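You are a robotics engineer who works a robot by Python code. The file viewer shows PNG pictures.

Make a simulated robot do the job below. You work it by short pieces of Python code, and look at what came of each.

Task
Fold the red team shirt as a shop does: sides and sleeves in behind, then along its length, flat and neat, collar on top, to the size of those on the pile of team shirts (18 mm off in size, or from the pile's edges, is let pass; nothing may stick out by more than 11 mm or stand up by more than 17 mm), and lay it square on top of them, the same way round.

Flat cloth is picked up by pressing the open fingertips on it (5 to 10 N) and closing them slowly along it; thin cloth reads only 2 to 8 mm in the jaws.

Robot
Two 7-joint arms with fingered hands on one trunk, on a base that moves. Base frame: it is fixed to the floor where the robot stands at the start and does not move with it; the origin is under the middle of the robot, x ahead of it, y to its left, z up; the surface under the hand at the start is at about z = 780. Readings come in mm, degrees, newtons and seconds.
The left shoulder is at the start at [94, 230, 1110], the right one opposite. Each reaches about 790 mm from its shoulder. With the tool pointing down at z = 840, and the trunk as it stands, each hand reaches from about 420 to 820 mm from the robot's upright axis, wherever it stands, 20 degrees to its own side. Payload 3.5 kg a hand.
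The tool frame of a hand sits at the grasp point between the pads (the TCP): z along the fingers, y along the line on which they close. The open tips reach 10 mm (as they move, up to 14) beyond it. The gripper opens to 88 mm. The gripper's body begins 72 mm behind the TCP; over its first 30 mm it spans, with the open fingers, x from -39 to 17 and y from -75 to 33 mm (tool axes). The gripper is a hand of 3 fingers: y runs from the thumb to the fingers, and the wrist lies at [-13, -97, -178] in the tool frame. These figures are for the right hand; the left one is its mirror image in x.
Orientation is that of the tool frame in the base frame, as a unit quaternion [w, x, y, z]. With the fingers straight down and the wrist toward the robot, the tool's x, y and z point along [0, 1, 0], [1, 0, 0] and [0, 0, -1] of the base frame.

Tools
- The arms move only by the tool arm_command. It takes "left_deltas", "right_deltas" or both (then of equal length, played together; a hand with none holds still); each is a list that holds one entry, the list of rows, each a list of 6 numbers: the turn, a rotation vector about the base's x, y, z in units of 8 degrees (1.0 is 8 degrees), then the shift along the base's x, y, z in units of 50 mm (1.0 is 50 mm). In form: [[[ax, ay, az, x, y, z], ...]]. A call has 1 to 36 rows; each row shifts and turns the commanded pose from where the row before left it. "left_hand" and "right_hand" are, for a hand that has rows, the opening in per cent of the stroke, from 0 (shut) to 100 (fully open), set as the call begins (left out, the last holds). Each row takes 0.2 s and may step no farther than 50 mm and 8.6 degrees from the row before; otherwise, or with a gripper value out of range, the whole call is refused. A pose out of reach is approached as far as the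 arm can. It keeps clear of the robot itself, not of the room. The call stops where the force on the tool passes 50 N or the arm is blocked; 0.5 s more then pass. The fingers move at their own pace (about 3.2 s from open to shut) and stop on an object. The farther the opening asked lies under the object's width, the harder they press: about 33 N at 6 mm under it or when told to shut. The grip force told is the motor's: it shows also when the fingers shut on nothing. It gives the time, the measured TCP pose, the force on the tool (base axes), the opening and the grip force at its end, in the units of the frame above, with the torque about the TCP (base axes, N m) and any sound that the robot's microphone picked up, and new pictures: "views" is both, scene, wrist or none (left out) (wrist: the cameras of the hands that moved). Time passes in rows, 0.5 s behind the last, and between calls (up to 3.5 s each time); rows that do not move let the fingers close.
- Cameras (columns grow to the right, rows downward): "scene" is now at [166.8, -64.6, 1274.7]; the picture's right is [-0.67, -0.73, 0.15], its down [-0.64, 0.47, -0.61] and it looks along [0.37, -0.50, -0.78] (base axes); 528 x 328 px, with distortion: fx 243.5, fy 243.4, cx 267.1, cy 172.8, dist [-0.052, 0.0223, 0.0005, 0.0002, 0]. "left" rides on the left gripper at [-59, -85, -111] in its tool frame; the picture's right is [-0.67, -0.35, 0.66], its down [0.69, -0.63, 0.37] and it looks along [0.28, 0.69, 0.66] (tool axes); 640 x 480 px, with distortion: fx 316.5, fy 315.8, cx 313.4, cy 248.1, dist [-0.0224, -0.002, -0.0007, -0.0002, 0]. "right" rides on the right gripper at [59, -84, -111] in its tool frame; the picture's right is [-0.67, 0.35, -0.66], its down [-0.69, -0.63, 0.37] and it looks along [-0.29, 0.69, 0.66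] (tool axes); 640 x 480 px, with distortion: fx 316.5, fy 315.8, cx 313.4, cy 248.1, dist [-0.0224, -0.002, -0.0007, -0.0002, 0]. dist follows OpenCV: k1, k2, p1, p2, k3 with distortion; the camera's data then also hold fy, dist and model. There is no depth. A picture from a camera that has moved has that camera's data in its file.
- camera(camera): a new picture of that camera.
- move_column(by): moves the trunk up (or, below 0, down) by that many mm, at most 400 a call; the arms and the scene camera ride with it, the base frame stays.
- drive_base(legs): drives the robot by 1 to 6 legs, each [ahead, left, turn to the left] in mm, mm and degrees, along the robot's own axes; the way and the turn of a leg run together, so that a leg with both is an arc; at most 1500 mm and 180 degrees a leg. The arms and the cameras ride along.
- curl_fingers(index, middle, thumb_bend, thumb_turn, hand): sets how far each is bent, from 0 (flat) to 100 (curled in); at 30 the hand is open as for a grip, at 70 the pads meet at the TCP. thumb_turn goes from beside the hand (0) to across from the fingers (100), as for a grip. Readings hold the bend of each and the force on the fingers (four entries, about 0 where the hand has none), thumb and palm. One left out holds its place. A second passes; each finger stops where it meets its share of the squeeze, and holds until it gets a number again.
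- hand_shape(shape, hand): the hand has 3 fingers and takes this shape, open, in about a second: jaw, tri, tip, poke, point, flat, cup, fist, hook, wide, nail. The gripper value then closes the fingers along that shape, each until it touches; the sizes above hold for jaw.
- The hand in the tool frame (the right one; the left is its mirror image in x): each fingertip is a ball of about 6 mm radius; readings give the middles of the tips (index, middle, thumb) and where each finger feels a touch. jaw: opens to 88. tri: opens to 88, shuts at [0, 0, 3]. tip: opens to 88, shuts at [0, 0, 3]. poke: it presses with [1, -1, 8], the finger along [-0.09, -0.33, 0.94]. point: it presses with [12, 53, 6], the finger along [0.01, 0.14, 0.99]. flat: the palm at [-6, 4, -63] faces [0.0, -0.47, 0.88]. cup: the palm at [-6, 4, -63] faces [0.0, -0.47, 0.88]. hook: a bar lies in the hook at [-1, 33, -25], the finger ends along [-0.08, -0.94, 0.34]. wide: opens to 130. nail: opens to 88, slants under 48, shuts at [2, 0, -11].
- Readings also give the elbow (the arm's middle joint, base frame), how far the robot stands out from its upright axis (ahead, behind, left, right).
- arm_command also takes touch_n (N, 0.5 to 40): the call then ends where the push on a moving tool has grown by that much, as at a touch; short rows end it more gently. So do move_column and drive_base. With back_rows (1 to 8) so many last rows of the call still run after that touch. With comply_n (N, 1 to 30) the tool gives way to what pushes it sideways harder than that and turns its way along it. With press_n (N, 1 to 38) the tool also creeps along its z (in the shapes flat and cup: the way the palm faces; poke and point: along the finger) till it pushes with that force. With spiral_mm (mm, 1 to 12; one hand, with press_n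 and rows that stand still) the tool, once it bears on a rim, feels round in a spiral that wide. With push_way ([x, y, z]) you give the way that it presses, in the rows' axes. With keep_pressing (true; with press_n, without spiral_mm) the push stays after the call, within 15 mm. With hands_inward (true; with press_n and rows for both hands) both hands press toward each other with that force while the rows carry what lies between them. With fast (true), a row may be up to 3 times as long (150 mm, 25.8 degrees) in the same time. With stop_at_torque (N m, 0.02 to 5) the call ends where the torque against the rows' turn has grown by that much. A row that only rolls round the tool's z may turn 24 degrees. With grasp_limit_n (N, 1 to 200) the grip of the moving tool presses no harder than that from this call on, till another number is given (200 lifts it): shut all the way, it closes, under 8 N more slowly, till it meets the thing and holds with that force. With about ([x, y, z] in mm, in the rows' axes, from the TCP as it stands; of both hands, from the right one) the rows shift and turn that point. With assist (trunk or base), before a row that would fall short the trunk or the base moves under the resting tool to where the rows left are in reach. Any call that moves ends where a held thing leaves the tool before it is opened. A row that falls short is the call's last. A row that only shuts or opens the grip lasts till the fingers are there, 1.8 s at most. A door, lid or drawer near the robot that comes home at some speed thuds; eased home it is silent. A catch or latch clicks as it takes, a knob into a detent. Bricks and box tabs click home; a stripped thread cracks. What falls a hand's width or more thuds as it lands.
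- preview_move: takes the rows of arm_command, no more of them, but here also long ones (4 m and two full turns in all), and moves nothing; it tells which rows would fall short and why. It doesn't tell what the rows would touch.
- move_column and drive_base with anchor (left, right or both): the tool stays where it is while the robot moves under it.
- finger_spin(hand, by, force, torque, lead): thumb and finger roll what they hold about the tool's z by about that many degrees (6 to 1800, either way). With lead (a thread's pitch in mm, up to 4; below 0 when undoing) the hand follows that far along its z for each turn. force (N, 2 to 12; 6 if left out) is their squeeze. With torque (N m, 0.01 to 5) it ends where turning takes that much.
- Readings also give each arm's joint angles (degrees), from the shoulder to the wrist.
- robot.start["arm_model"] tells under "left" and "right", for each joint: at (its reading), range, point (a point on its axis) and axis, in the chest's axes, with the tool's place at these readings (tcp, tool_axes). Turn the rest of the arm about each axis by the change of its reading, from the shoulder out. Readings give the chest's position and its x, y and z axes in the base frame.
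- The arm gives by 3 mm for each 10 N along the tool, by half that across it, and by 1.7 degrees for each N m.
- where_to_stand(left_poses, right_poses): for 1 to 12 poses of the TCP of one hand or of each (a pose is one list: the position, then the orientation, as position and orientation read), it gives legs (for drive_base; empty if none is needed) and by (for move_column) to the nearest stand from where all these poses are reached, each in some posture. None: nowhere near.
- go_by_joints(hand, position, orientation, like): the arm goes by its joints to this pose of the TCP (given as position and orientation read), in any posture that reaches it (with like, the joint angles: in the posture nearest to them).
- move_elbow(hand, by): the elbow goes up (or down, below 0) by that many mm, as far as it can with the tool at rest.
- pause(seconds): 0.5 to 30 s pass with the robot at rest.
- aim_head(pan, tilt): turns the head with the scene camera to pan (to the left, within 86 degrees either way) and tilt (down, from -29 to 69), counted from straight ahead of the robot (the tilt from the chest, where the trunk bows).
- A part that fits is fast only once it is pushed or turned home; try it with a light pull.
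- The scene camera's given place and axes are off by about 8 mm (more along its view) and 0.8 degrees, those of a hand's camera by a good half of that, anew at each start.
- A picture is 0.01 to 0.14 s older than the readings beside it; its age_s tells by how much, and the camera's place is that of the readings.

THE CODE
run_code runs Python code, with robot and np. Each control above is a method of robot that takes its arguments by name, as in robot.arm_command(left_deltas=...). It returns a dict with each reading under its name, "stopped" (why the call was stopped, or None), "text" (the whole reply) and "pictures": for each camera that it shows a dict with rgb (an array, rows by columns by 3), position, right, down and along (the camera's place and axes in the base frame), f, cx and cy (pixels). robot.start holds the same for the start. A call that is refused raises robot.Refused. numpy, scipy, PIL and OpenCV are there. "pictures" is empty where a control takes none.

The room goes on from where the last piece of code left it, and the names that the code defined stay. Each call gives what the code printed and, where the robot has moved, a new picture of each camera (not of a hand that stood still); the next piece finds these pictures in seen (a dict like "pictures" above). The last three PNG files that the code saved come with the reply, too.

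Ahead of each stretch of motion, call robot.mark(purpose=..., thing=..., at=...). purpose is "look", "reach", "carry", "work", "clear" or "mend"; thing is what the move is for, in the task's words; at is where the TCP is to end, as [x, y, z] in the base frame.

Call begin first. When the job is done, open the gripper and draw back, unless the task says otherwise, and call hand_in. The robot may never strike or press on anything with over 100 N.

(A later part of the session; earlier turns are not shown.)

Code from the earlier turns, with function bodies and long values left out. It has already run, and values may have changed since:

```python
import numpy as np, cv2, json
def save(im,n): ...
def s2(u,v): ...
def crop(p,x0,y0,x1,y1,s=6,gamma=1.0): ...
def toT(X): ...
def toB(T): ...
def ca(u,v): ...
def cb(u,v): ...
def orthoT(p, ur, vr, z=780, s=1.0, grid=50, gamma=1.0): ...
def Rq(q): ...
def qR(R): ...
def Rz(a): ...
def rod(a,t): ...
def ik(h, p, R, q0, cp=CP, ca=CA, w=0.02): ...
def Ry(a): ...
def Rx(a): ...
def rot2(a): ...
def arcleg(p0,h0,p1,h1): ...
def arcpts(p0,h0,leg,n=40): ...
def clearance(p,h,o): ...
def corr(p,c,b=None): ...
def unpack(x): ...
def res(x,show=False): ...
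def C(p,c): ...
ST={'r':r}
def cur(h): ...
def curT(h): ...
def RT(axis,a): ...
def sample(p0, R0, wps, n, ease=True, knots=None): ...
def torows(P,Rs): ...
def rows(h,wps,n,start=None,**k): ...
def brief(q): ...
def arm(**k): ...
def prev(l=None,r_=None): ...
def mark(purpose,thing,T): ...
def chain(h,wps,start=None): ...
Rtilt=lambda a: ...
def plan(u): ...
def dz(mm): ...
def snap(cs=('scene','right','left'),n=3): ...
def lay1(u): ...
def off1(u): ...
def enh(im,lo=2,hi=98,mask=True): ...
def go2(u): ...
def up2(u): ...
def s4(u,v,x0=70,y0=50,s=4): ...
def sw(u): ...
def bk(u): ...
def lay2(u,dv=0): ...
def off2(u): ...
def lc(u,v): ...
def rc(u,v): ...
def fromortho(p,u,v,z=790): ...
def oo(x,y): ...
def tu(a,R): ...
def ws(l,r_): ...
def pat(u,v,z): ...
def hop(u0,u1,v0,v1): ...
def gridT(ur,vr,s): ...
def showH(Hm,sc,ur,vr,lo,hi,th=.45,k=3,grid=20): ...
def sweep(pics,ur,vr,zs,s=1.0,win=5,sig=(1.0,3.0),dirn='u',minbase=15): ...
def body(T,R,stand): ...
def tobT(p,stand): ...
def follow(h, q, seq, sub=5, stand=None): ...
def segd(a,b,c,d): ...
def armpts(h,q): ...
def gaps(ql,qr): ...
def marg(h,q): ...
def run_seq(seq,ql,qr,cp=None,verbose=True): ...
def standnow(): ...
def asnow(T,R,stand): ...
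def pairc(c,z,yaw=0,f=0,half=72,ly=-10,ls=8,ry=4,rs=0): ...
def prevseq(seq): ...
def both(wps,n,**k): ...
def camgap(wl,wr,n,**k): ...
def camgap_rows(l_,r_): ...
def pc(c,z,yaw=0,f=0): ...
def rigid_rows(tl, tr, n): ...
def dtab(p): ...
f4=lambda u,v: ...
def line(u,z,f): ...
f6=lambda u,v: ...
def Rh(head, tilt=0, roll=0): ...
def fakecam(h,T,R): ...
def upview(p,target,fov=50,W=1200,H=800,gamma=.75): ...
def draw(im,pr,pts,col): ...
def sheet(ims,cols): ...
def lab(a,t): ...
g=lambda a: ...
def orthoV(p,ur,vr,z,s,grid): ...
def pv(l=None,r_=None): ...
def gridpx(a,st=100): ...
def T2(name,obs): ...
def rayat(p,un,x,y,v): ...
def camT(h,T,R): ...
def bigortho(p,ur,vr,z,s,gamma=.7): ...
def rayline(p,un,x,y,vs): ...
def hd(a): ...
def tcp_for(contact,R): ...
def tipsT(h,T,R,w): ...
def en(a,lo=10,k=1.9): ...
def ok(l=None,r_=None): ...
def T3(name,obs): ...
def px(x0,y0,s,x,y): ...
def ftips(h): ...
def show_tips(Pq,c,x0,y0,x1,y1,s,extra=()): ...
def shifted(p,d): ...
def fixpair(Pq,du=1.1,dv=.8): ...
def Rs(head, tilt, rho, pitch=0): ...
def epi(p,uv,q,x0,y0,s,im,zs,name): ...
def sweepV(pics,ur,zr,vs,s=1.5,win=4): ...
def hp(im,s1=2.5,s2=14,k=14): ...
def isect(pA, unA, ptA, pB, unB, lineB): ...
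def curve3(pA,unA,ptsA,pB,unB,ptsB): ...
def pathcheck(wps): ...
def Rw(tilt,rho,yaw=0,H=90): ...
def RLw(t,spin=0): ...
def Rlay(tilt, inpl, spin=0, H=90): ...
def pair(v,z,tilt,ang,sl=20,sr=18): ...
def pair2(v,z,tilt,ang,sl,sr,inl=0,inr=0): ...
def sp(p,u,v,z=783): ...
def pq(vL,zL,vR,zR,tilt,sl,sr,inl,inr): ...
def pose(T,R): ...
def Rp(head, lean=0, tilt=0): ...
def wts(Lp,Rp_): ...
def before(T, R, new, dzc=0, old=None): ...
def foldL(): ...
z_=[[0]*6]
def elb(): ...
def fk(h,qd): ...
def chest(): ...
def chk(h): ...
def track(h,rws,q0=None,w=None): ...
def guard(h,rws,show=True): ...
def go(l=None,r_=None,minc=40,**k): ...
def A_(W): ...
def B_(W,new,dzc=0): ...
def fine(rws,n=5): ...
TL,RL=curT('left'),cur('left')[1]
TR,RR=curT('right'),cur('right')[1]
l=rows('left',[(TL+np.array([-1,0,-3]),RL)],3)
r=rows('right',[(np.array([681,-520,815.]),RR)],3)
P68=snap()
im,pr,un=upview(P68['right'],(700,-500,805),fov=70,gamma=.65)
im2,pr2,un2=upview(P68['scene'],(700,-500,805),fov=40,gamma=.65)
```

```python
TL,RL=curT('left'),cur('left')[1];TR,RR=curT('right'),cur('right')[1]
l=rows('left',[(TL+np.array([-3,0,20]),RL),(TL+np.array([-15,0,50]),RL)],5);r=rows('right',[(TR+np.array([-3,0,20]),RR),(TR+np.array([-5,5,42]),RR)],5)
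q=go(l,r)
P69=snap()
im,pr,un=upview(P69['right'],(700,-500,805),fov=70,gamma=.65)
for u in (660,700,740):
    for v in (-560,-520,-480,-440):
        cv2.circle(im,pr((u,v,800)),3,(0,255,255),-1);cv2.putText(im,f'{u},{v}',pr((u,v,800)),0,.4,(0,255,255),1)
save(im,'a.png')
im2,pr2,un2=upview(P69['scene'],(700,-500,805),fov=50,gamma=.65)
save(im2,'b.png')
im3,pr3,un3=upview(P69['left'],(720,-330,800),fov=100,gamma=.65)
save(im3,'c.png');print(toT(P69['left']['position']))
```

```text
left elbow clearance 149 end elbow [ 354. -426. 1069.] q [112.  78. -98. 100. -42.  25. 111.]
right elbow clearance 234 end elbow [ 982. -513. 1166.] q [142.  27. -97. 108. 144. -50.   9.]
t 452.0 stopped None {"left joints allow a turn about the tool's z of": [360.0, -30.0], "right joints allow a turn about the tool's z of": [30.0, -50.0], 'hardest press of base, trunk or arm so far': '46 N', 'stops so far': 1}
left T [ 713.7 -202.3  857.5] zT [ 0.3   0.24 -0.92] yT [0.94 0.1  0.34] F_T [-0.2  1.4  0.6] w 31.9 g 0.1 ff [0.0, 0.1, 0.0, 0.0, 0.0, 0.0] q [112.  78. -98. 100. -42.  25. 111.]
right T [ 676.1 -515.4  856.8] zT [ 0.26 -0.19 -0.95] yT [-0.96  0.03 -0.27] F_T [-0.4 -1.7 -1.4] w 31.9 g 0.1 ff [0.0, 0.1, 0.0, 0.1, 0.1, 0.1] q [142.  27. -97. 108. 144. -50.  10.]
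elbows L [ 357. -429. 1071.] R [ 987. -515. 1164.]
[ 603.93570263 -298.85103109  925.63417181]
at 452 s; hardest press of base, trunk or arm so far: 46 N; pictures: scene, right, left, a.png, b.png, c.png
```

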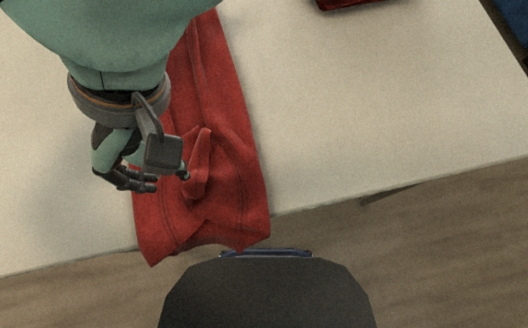

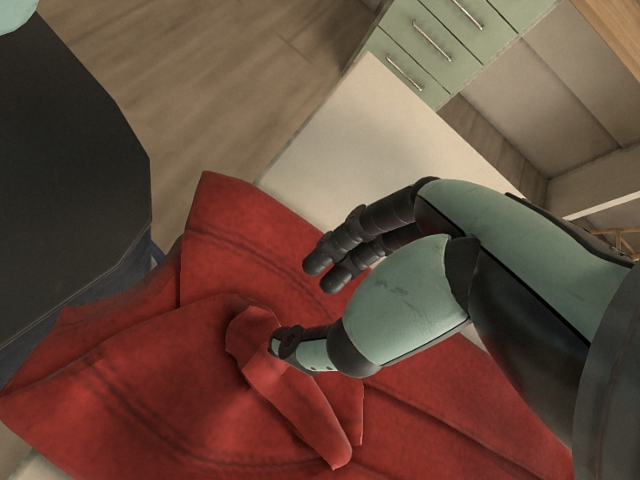

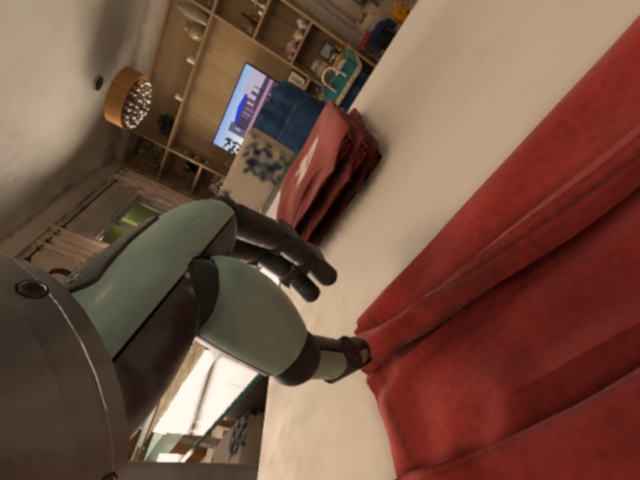

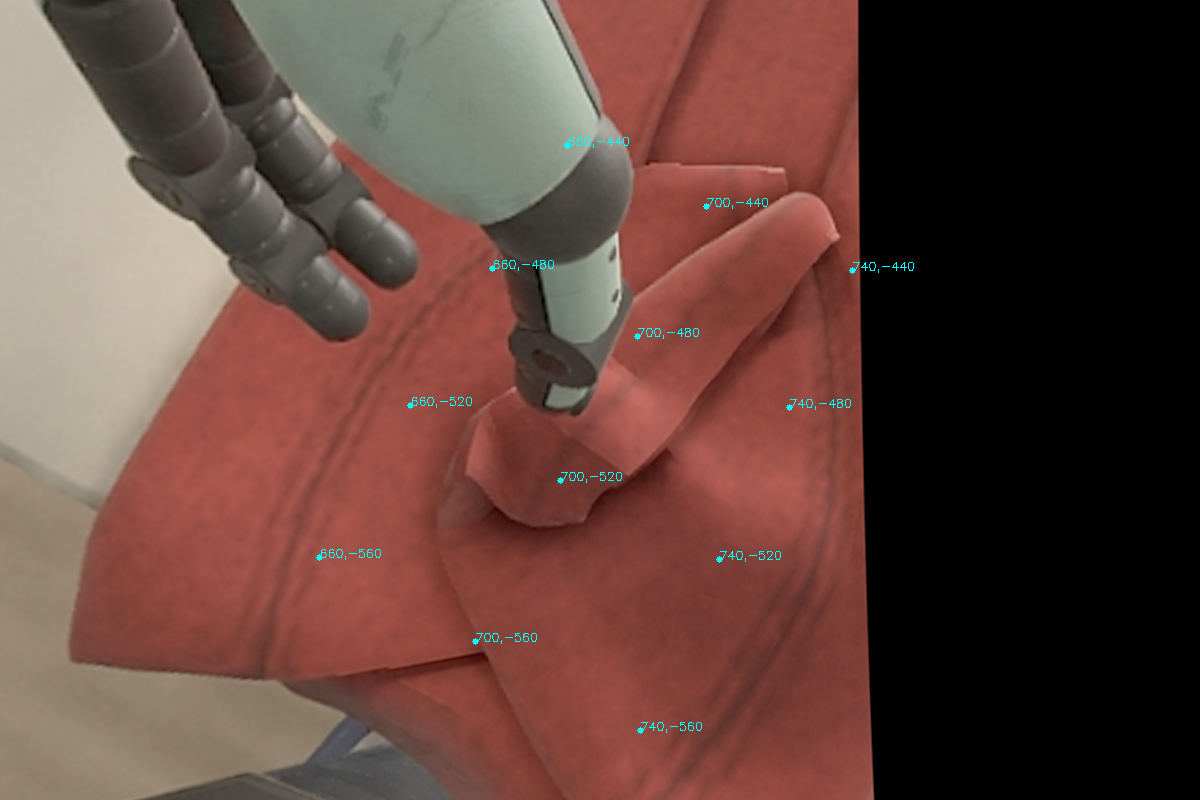

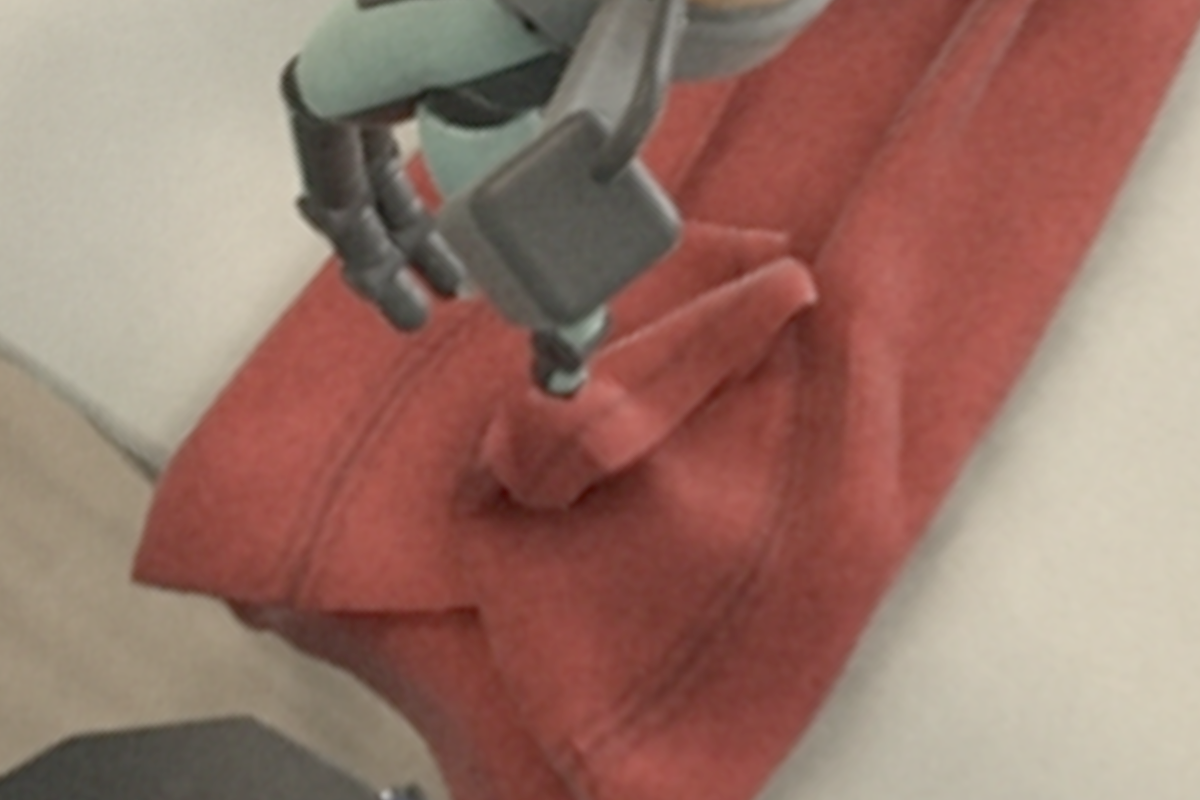

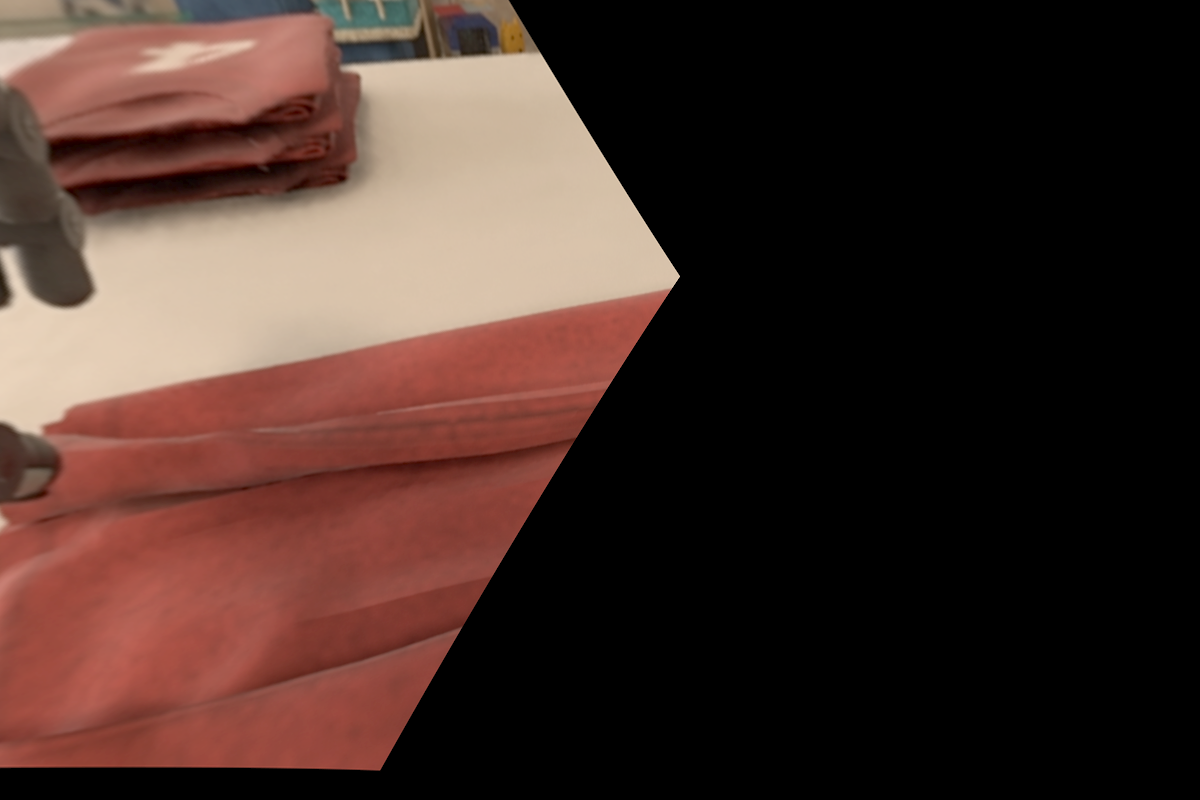

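```python
imA,prA,unA=upview(P68['right'],(700,-500,805),fov=70,gamma=.65)
R9=P69['right'];S9=P69['scene']
T2('cuff corner near',[(R9,un,585,521),(S9,un2,568,507),(P68['right'],unA,577,549)])
T2('cuff far corner',[(R9,un,839,237),(S9,un2,816,302)])
T2('cuff far top',[(R9,un,808,193),(S9,un2,790,258),(P68['right'],unA,850,176)])
T2('cuff peak',[(R9,un,466,472),(S9,un2,480,458),(P68['right'],unA,428,482)])
T2('cuff mid edge',[(R9,un,634,474),(S9,un2,618,470)])
T2('left sleeve corner',[(R9,un,783,169),(S9,un2,786,234),(P68['right'],unA,826,159)])
T2('cross',[(R9,un,486,652),(S9,un2,480,607),(P68['right'],unA,441,717)])
T2('left shoulder corner',[(R9,un,72,660),(S9,un2,135,579)])
T2('sleeve bend',[(R9,un,438,525),(S9,un2,452,515),(P68['right'],unA,392,545)])
print(toT(S9['position']),toT(R9['position']))
```

```text
cuff corner near [ 707.1 -523.9  784.6] [0.8, 2.0, 1.5]
cuff far corner [ 734. -439.  807.] [1.7, 1.7]
cuff far top [ 721.9 -434.4  812.2] [1.3, 0.9, 0.5]
cuff peak [ 676.1 -526.7  787.3] [0.5, 1.8, 1.8]
cuff mid edge [ 713.3 -509.5  790.5] [0.7, 0.7]
left sleeve corner [ 713.8 -419.9  797.2] [1.0, 0.9, 0.2]
cross [ 699.7 -561.8  774.1] [0.2, 0.5, 0.7]
left shoulder corner [ 609.4 -610.5  769.6] [1.2, 1.2]
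sleeve bend [ 671.1 -539.5  763.9] [0.2, 3.9, 3.9]
[ 777.6318534  -615.28433888 1136.96301724] [ 727.20498994 -553.73977092  993.21162662]
at 452 s; hardest press of base, trunk or arm so far: 46 N; pictures: none, as the robot has not moved
```

```python
for hd,ln,tl in [(165,0,20),(165,0,30),(160,5,25),(150,5,25)]:
    R=Rp(hd,ln,tl)
    th=R@np.array([0,-33,3.]);T=np.array([750,-503,828.])-toT(th)
    r=rows('right',[(T,R)],8)
    print(hd,ln,tl,T.round(),'cam',(T+toT(R@np.array([59,-84,-111.]))).round(),ok(None,r));guard('right',r)
    print(camgap_rows(z_*len(r),r).min())
```

```text
165 0 20 [ 721. -495.  842.] cam [ 819. -582.  918.] True
right elbow clearance 255 end elbow [ 977. -573. 1240.] q [ 162.   29. -138.  135.  114.   42.  -13.]
295.0
165 0 30 [ 724. -496.  847.] cam [ 832. -586.  901.] True
right elbow clearance 234 end elbow [1021. -550. 1211.] q [ 154.   35. -137.  138.  110.   50.  -25.]
296.0
160 5 25 [ 723. -495.  845.] cam [ 819. -598.  902.] True
right elbow clearance 253 end elbow [ 950. -575. 1241.] q [ 164.   24. -142.  141.  119.   61.  -29.]
296.0
150 5 25 [ 725. -490.  846.] cam [ 802. -608.  901.] True
right elbow clearance 254 end elbow [ 923. -584. 1244.] q [ 167.   20. -140.  144.  131.   70.  -32.]
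297.0
at 452 s; hardest press of base, trunk or arm so far: 46 N; pictures: scene
```

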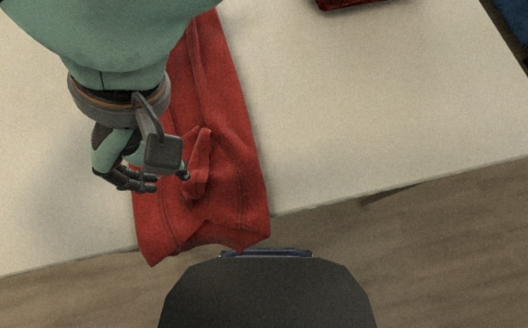

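```python
R=Rp(165,0,20);T=np.array([752,-500,826.])-toT(R@np.array([0,-33,3.]))
mark('work','right sleeve of the red shirt',T+np.array([-90,22,-20]))
r=rows('right',[(T,R)],8)
q=go(None,r,right_hand=60)
print([t.round() for t in ftips('right')])
P70=snap(('scene','right'))
im,prB,unB=upview(P70['right'],(710,-490,805),fov=60,gamma=.65)
save(im,'a.png');print(toT(P70['right']['position']))
```

```text
right elbow clearance 255 end elbow [ 982. -570. 1237.] q [ 161.   30. -138.  135.  113.   41.  -13.]
t 454.0 stopped None {"right joints allow a turn about the tool's z of": [40.0, -10.0], 'hardest press of base, trunk or arm so far': '46 N', 'stops so far': 1}
left T [ 712.9 -202.5  857.9] zT [ 0.31  0.24 -0.92] yT [0.94 0.1  0.34] F_T [0.  0.3 0.8] w 31.9 g 0.1 ff [0.0, 0.1, 0.1, 0.1, 0.0, 0.0] q [112.  78. -98. 100. -42.  25. 110.]
right T [ 723.2 -492.2  840.3] zT [-0.32  0.09 -0.94] yT [-0.91  0.25  0.34] F_T [-0.8 -0.8  1.4] w 51.8 g 0.0 ff [0.1, 0.0, 0.1, 0.0, 0.0, 0.0] q [ 158.   33. -135.  135.  119.   36.  -18.]
elbows L [ 356. -430. 1071.] R [1006. -567. 1229.]
[array([ 692., -489.,  849.]), array([ 695., -474.,  848.]), array([ 753., -500.,  826.])]
[ 822.14018854 -579.21328435  912.79109755]
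at 454 s; hardest press of base, trunk or arm so far: 46 N; pictures: scene, right, a.png
```

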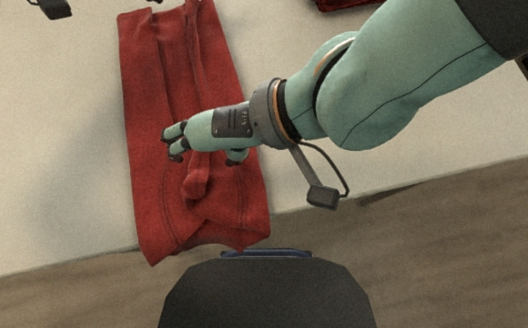

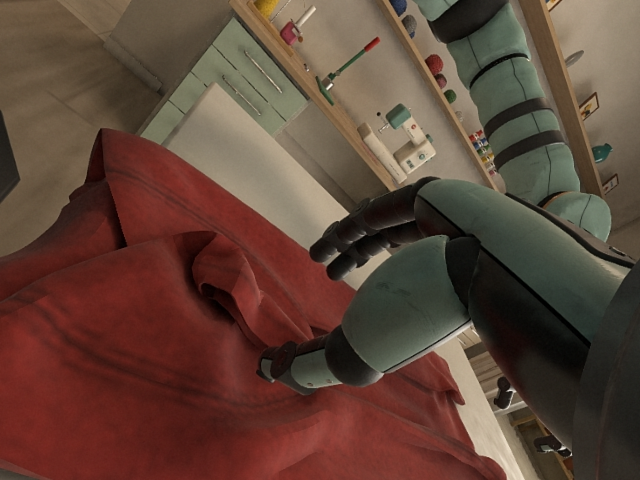

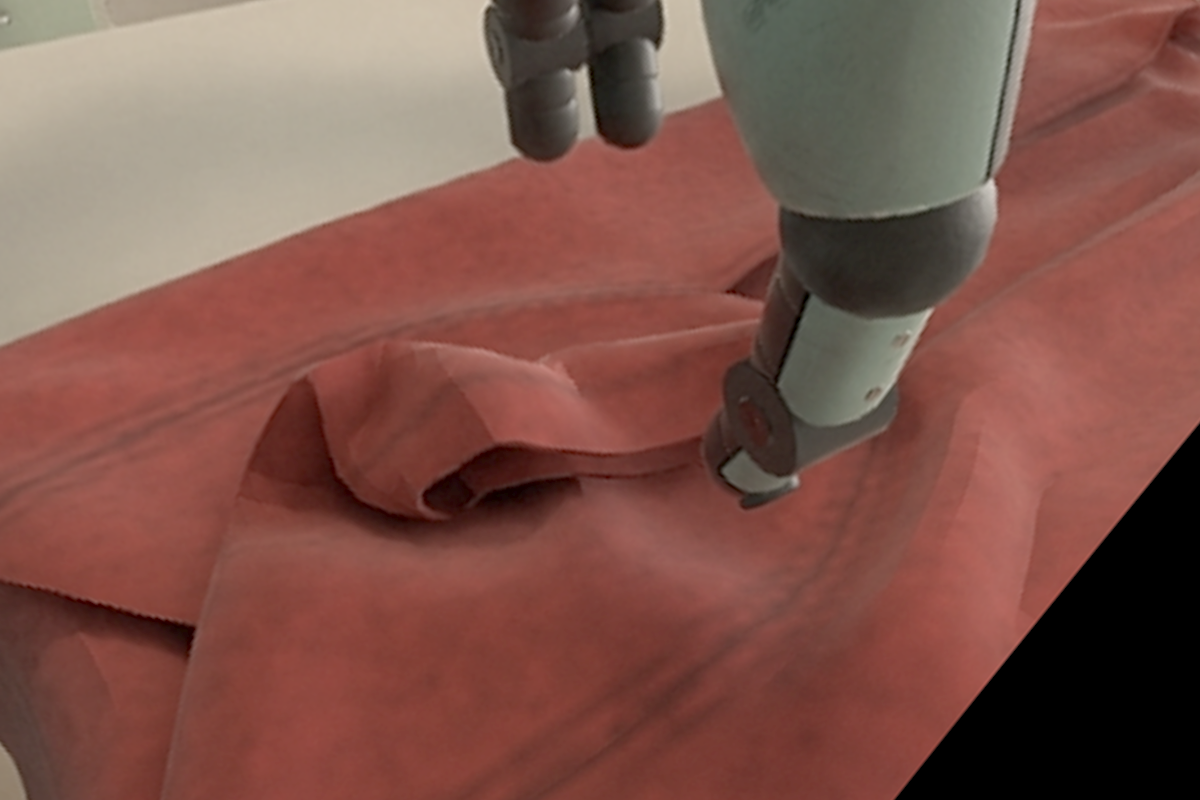

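```python
B=P70['right']
im,pr,un=upview(P69['right'],(700,-500,805),fov=70,gamma=.65)
T2('cuff corner near',[(R9,un,585,521),(B,unB,432,515)])
T2('cuff mid edge top',[(R9,un,634,474),(B,unB,497,447)])
T2('cuff peak',[(R9,un,466,472),(B,unB,308,376)])
T2('cross',[(R9,un,486,652),(B,unB,193,627)])
T2('contact',[(R9,un,668,452),(B,unB,580,478)])
T2('bend',[(R9,un,438,525),(B,unB,240,495)])
curve3(B,unB,[(520,447),(580,452),(640,449),(700,437)],R9,un,[(634,474),(665,445),(700,395),(750,330),(800,275),(839,237)])
curve3(B,unB,[(480,790),(600,700),(700,635),(800,575),(850,500)],R9,un,[(660,790),(720,720),(780,640),(815,560),(830,460),(830,380),(818,290)])
save(en(orthoT(P70['scene'],(520,900),(-680,-100),z=788,s=1.7),5,1.5),'c.png')
```

```text
cuff corner near [ 709.2 -524.8  797.4] [0.7, 0.7]
cuff mid edge top [ 714.8 -513.7  810. ] [0.5, 0.5]
cuff peak [ 682.6 -529.9  812.6] [0.1, 0.1]
cross [ 701.9 -561.6  791. ] [0.5, 0.5]
contact [ 719.3 -502.3  800. ] [0.5, 0.5]
bend [ 677.2 -542.6  790. ] [1.7, 1.7]
(520, 447) [([716.0, -511.0, 809.0], [642.0, 467.0])]
(580, 452) [([718.0, -501.0, 804.0], [670.0, 438.0])]
(640, 449) [([720.0, -489.0, 800.0], [694.0, 403.0])]
(700, 437) [([721.0, -477.0, 797.0], [722.0, 366.0])]
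(480, 790) [([756.0, -545.0, 798.0], [735.0, 700.0])]
(600, 700) [([758.0, -529.0, 804.0], [783.0, 633.0])]
(700, 635) [([758.0, -511.0, 804.0], [815.0, 561.0])]
(800, 575) [([754.0, -486.0, 795.0], [830.0, 459.0])]
(850, 500) [([745.0, -463.0, 792.0], [829.0, 370.0])]
at 454 s; hardest press of base, trunk or arm so far: 46 N; pictures: c.png
```

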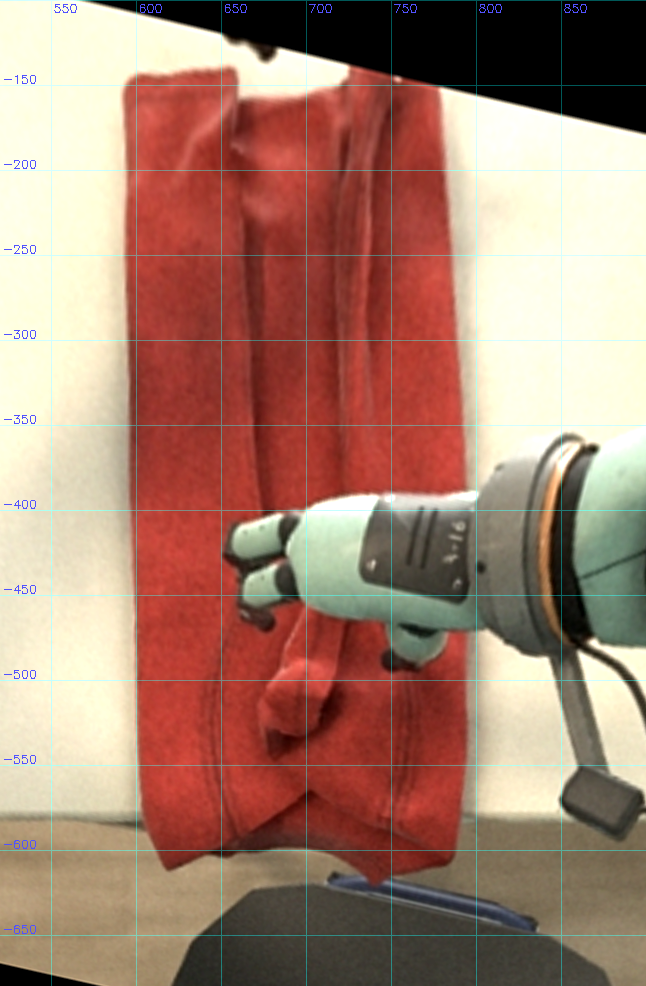

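```python
R=Rp(165,0,28);off=toT(R@np.array(ST['r']['right_fingertips'][2]))
def thp(*p): return (np.array(p,float)-off,R)
r=rows('right',[thp(733,-520,806),thp(720,-518,802),thp(708,-516,803),thp(694,-513,808)],10)
q=go(None,r)
print([t.round() for t in ftips('right')])
P71=snap(('scene','right'))
im,prB,unB=upview(P71['right'],(700,-500,805),fov=70,gamma=.65)
save(im,'a.png')
save(en(orthoT(P71['scene'],(560,860),(-640,-380),z=788,s=3),5,1.5),'c.png')
```

```text
right elbow clearance 215 end elbow [ 958. -535. 1198.] q [ 152.   23. -130.  133.  125.   52.  -31.]
t 456.3 stopped None {"right joints allow a turn about the tool's z of": [40.0, -30.0], 'hardest press of base, trunk or arm so far': '46 N', 'stops so far': 1}
left T [ 713.4 -202.   857.5] zT [ 0.3   0.24 -0.92] yT [0.94 0.1  0.34] F_T [0.2 0.4 0.4] w 31.9 g 0.1 ff [0.0, 0.1, 0.0, 0.0, 0.0, 0.0] q [112.  78. -98. 100. -42.  25. 111.]
right T [ 666.5 -505.6  825.7] zT [-0.45  0.12 -0.88] yT [-0.85  0.22  0.47] F_T [ 0.4 -1.   2.5] w 51.8 g 0.2 ff [0.0, 0.0, 0.0, 0.1, 0.1, 0.1] q [ 149.   26. -126.  133.  128.   47.  -36.]
elbows L [ 357. -429. 1071.] R [ 982. -529. 1185.]
[array([ 637., -503.,  839.]), array([ 640., -488.,  838.]), array([ 694., -513.,  807.])]
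at 457 s; hardest press of base, trunk or arm so far: 46 N; pictures: scene, right, a.png, c.png
```

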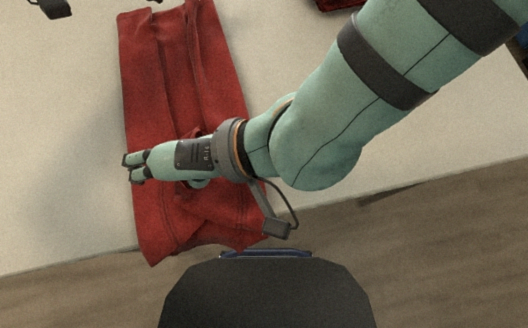

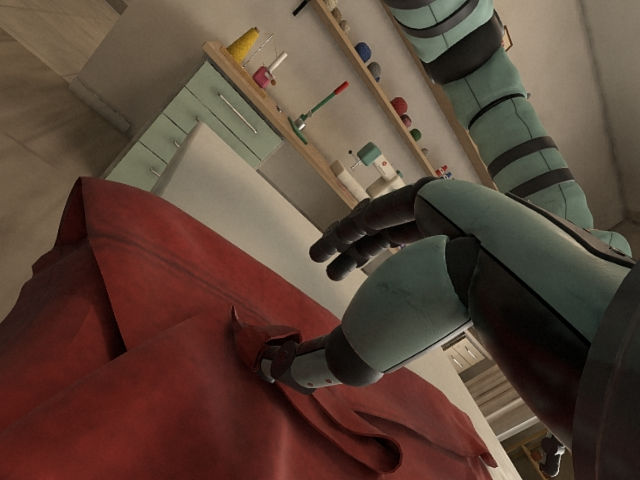

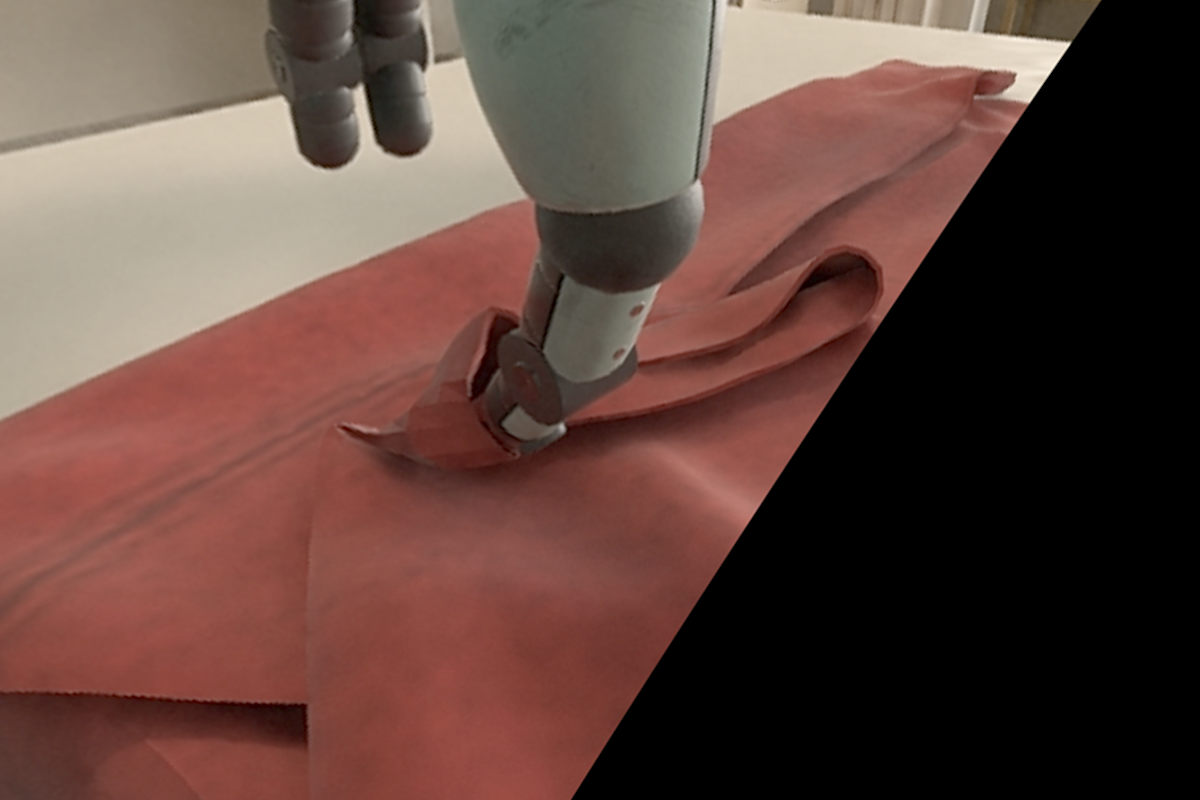

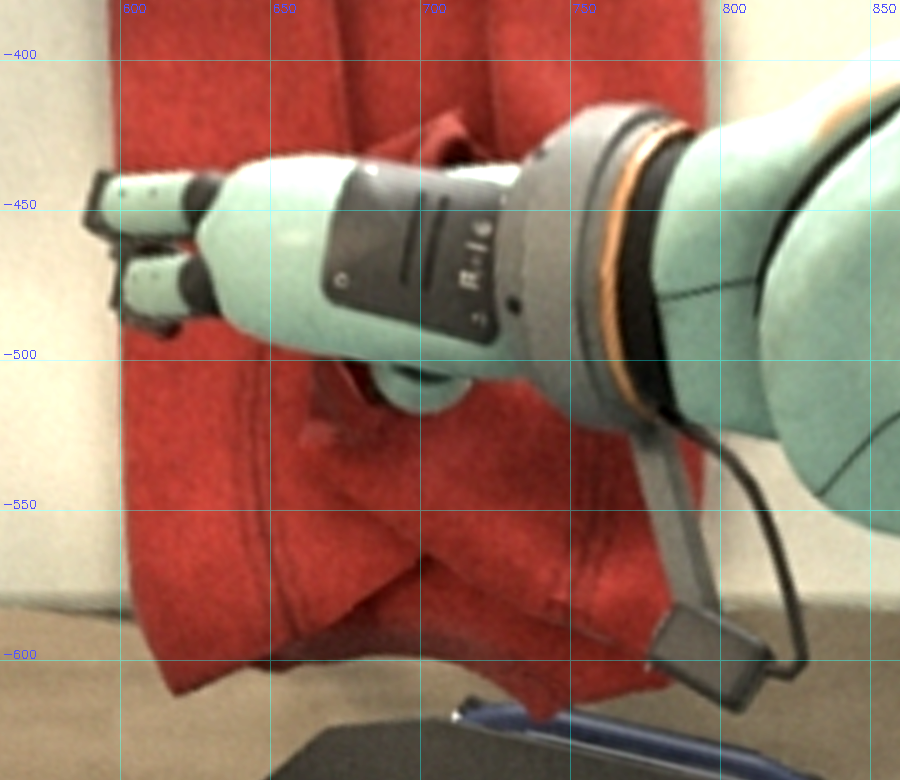

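```python
r=rows('right',[thp(684,-512,814),thp(670,-510,816),thp(656,-507,812)],6)
q=go(None,r)
P72=snap(('scene','right'))
im,prB,unB=upview(P72['right'],(680,-500,805),fov=80,gamma=.65)
save(im,'a.png')
save(en(orthoT(P72['scene'],(560,860),(-640,-380),z=788,s=3),5,1.5),'c.png')
```

```text
right elbow clearance 216 end elbow [ 945. -529. 1188.] q [ 151.   20. -123.  128.  133.   46.  -33.]
t 458.0 stopped None {"right joints allow a turn about the tool's z of": [30.0, -30.0], 'hardest press of base, trunk or arm so far': '46 N', 'stops so far': 1}
left T [ 713.3 -202.   857.6] zT [ 0.3   0.24 -0.92] yT [0.94 0.1  0.34] F_T [0.2 0.4 0.4] w 31.9 g 0.1 ff [0.0, 0.0, 0.1, 0.0, 0.0, 0.1] q [112.  78. -98. 100. -42.  25. 111.]
right T [ 629.6 -499.9  830.8] zT [-0.45  0.12 -0.88] yT [-0.85  0.22  0.47] F_T [-0.4 -0.5  1.6] w 51.8 g 0.1 ff [0.1, 0.1, 0.1, 0.0, 0.0, 0.0] q [ 151.   21. -123.  128.  133.   46.  -33.]
elbows L [ 357. -429. 1072.] R [ 951. -531. 1188.]
at 458 s; hardest press of base, trunk or arm so far: 46 N; pictures: scene, right, a.png, c.png
```

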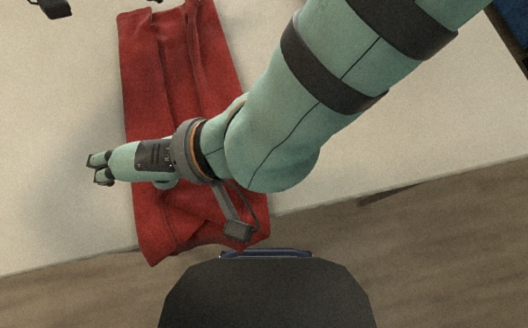

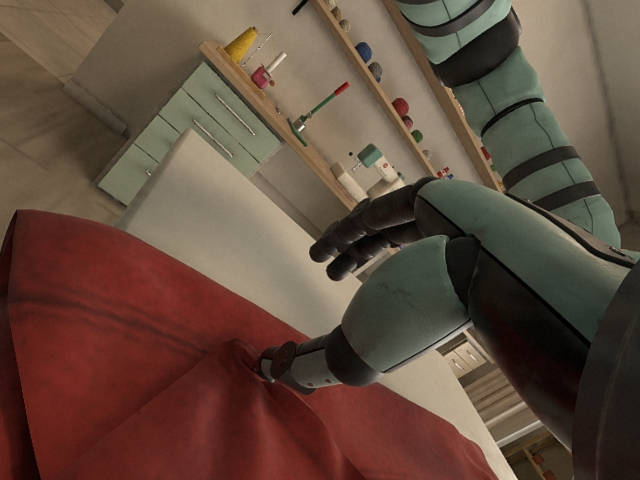

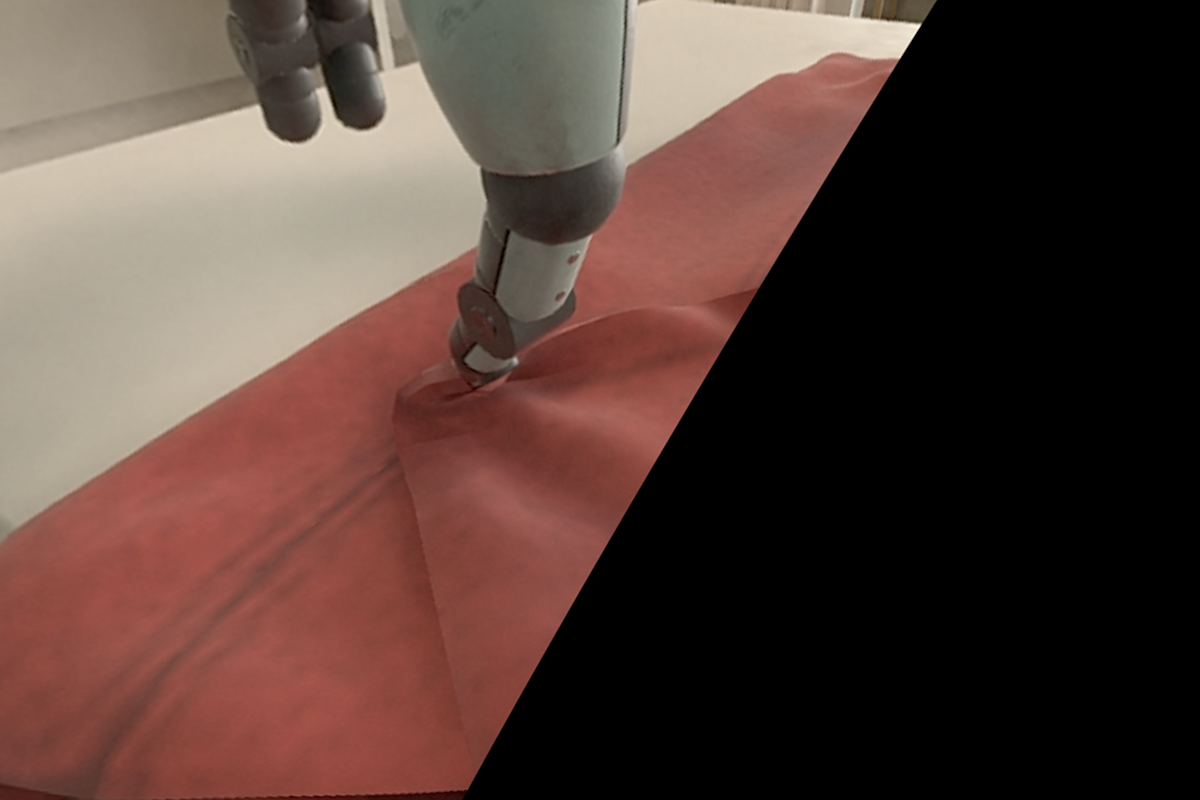

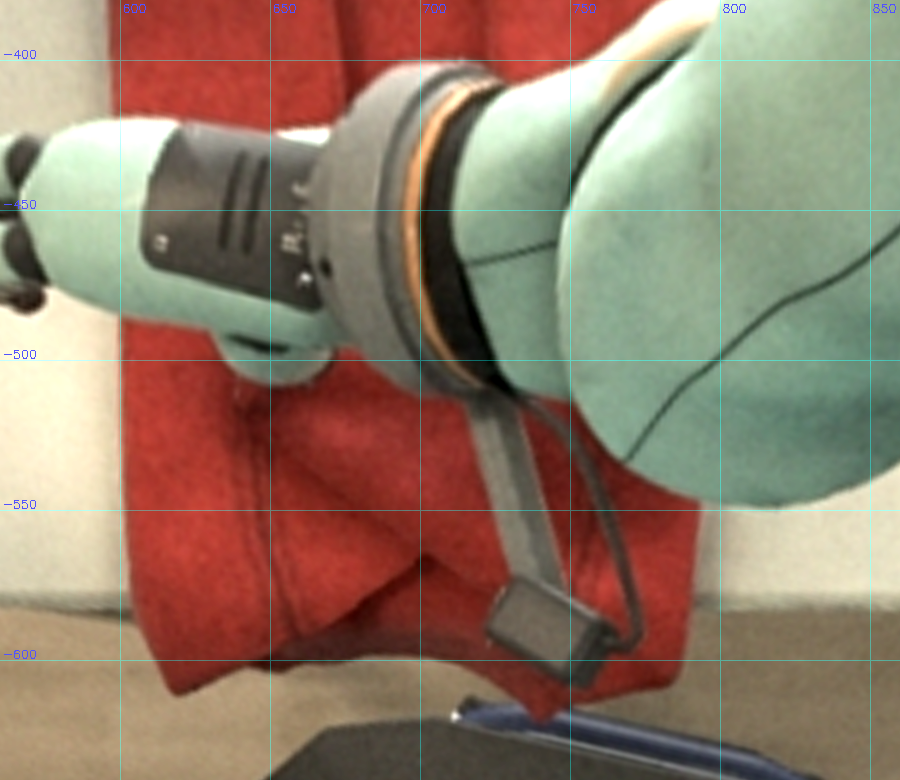

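```python
r=rows('right',[thp(646,-505,807),thp(636,-503,812),thp(650,-503,845),(np.array([735,-500,850.]),Rp(160,0,5))],12)
q=go(None,r)
P73=snap()
im,prB,unB=upview(P73['right'],(690,-490,795),fov=90,gamma=.65)
save(im,'a.png')
save(en(orthoT(P73['scene'],(520,900),(-680,-100),z=788,s=1.7),5,1.5),'c.png')
```

```text
right elbow clearance 214 end elbow [ 994. -593. 1256.] q [ 165.   34. -129.  134.  143.   13.  -18.]
t 461.1 stopped None {"right joints allow a turn about the tool's z of": [10.0, -100.0], 'hardest press of base, trunk or arm so far': '46 N', 'stops so far': 1}
left T [ 713.4 -202.1  857.6] zT [ 0.3   0.24 -0.92] yT [0.94 0.1  0.34] F_T [ 0.9 -0.1  0.3] w 31.9 g 0.0 ff [0.0, 0.1, 0.0, 0.0, 0.0, 0.0] q [112.  78. -98. 100. -42.  25. 110.]
right T [ 734.6 -499.9  849.8] zT [-0.09  0.03 -1.  ] yT [-0.93  0.35  0.09] F_T [-0.4 -2.8  1.1] w 51.8 g 0.1 ff [0.1, 0.0, 0.0, 0.0, 0.1, 0.0] q [ 165.   34. -130.  134.  142.   14.  -16.]
elbows L [ 357. -429. 1071.] R [ 996. -597. 1256.]
at 461 s; hardest press of base, trunk or arm so far: 46 N; pictures: scene, right, a.png, c.png
```

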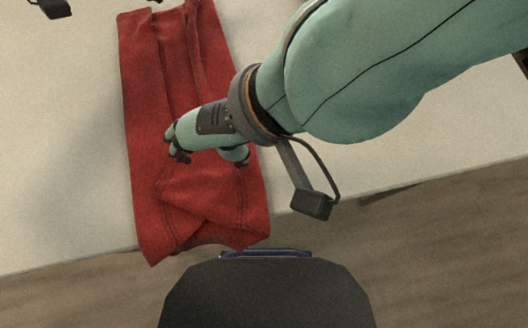

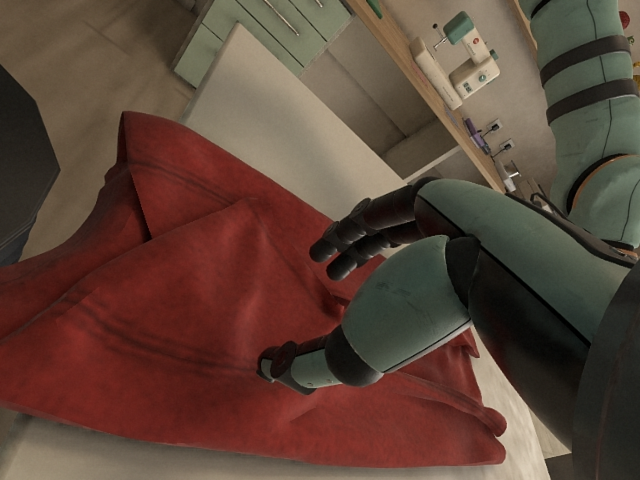

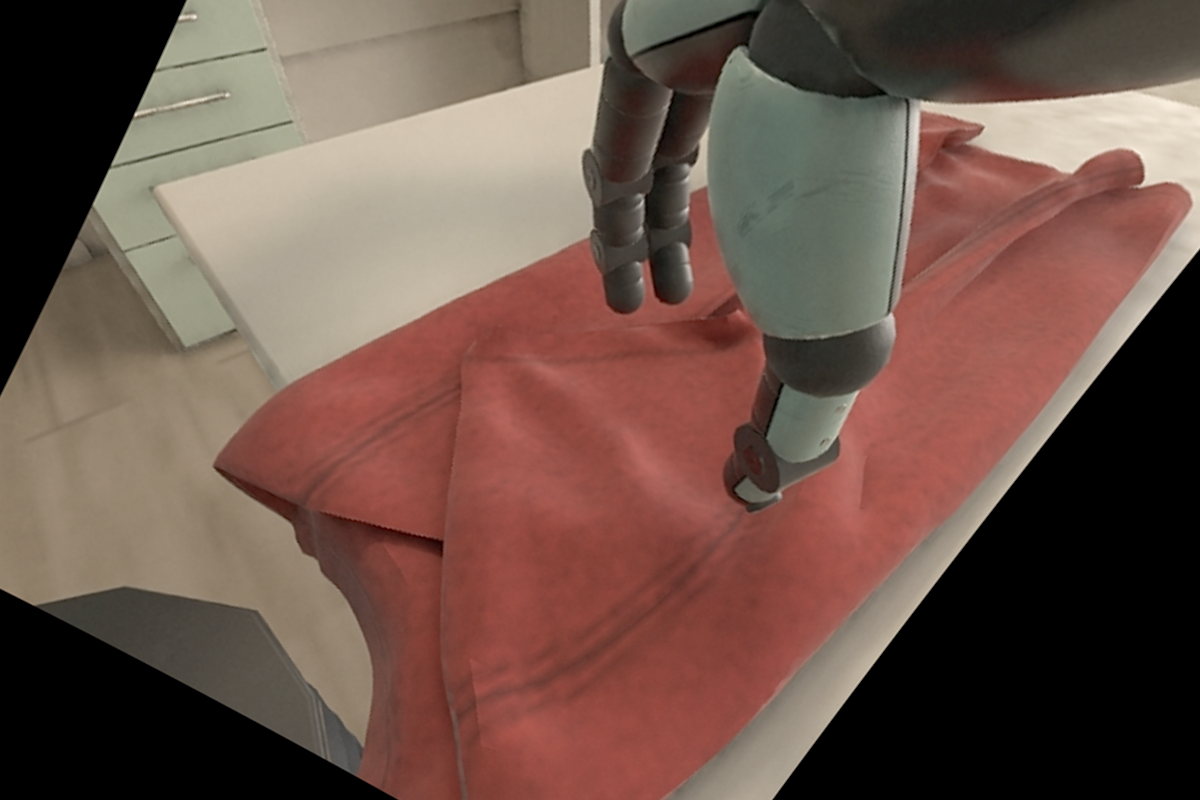

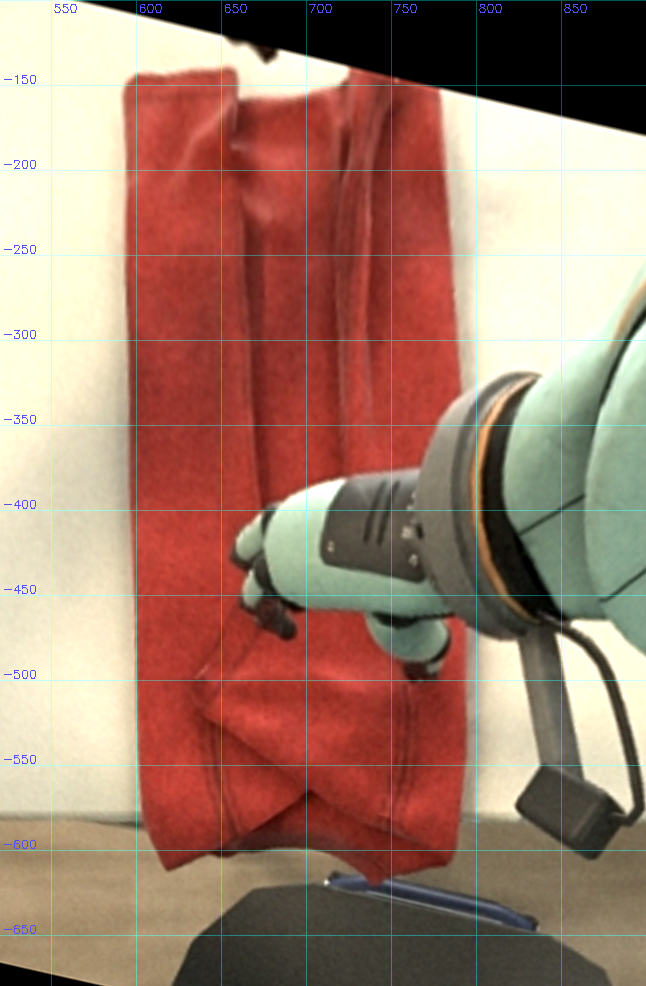

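```python
imR,prR,unR=upview(P73['right'],(720,-190,795),fov=30,gamma=.65)
imL,prL,unL=upview(P73['left'],(725,-190,795),fov=70,gamma=.65)
imS,prS,unS=upview(P73['scene'],(690,-190,795),fov=28,gamma=.65)
save(imR,'a.png');save(imL,'b.png');save(imS,'c.png')
```

```text
at 461 s; hardest press of base, trunk or arm so far: 46 N; pictures: a.png, b.png, c.png
```

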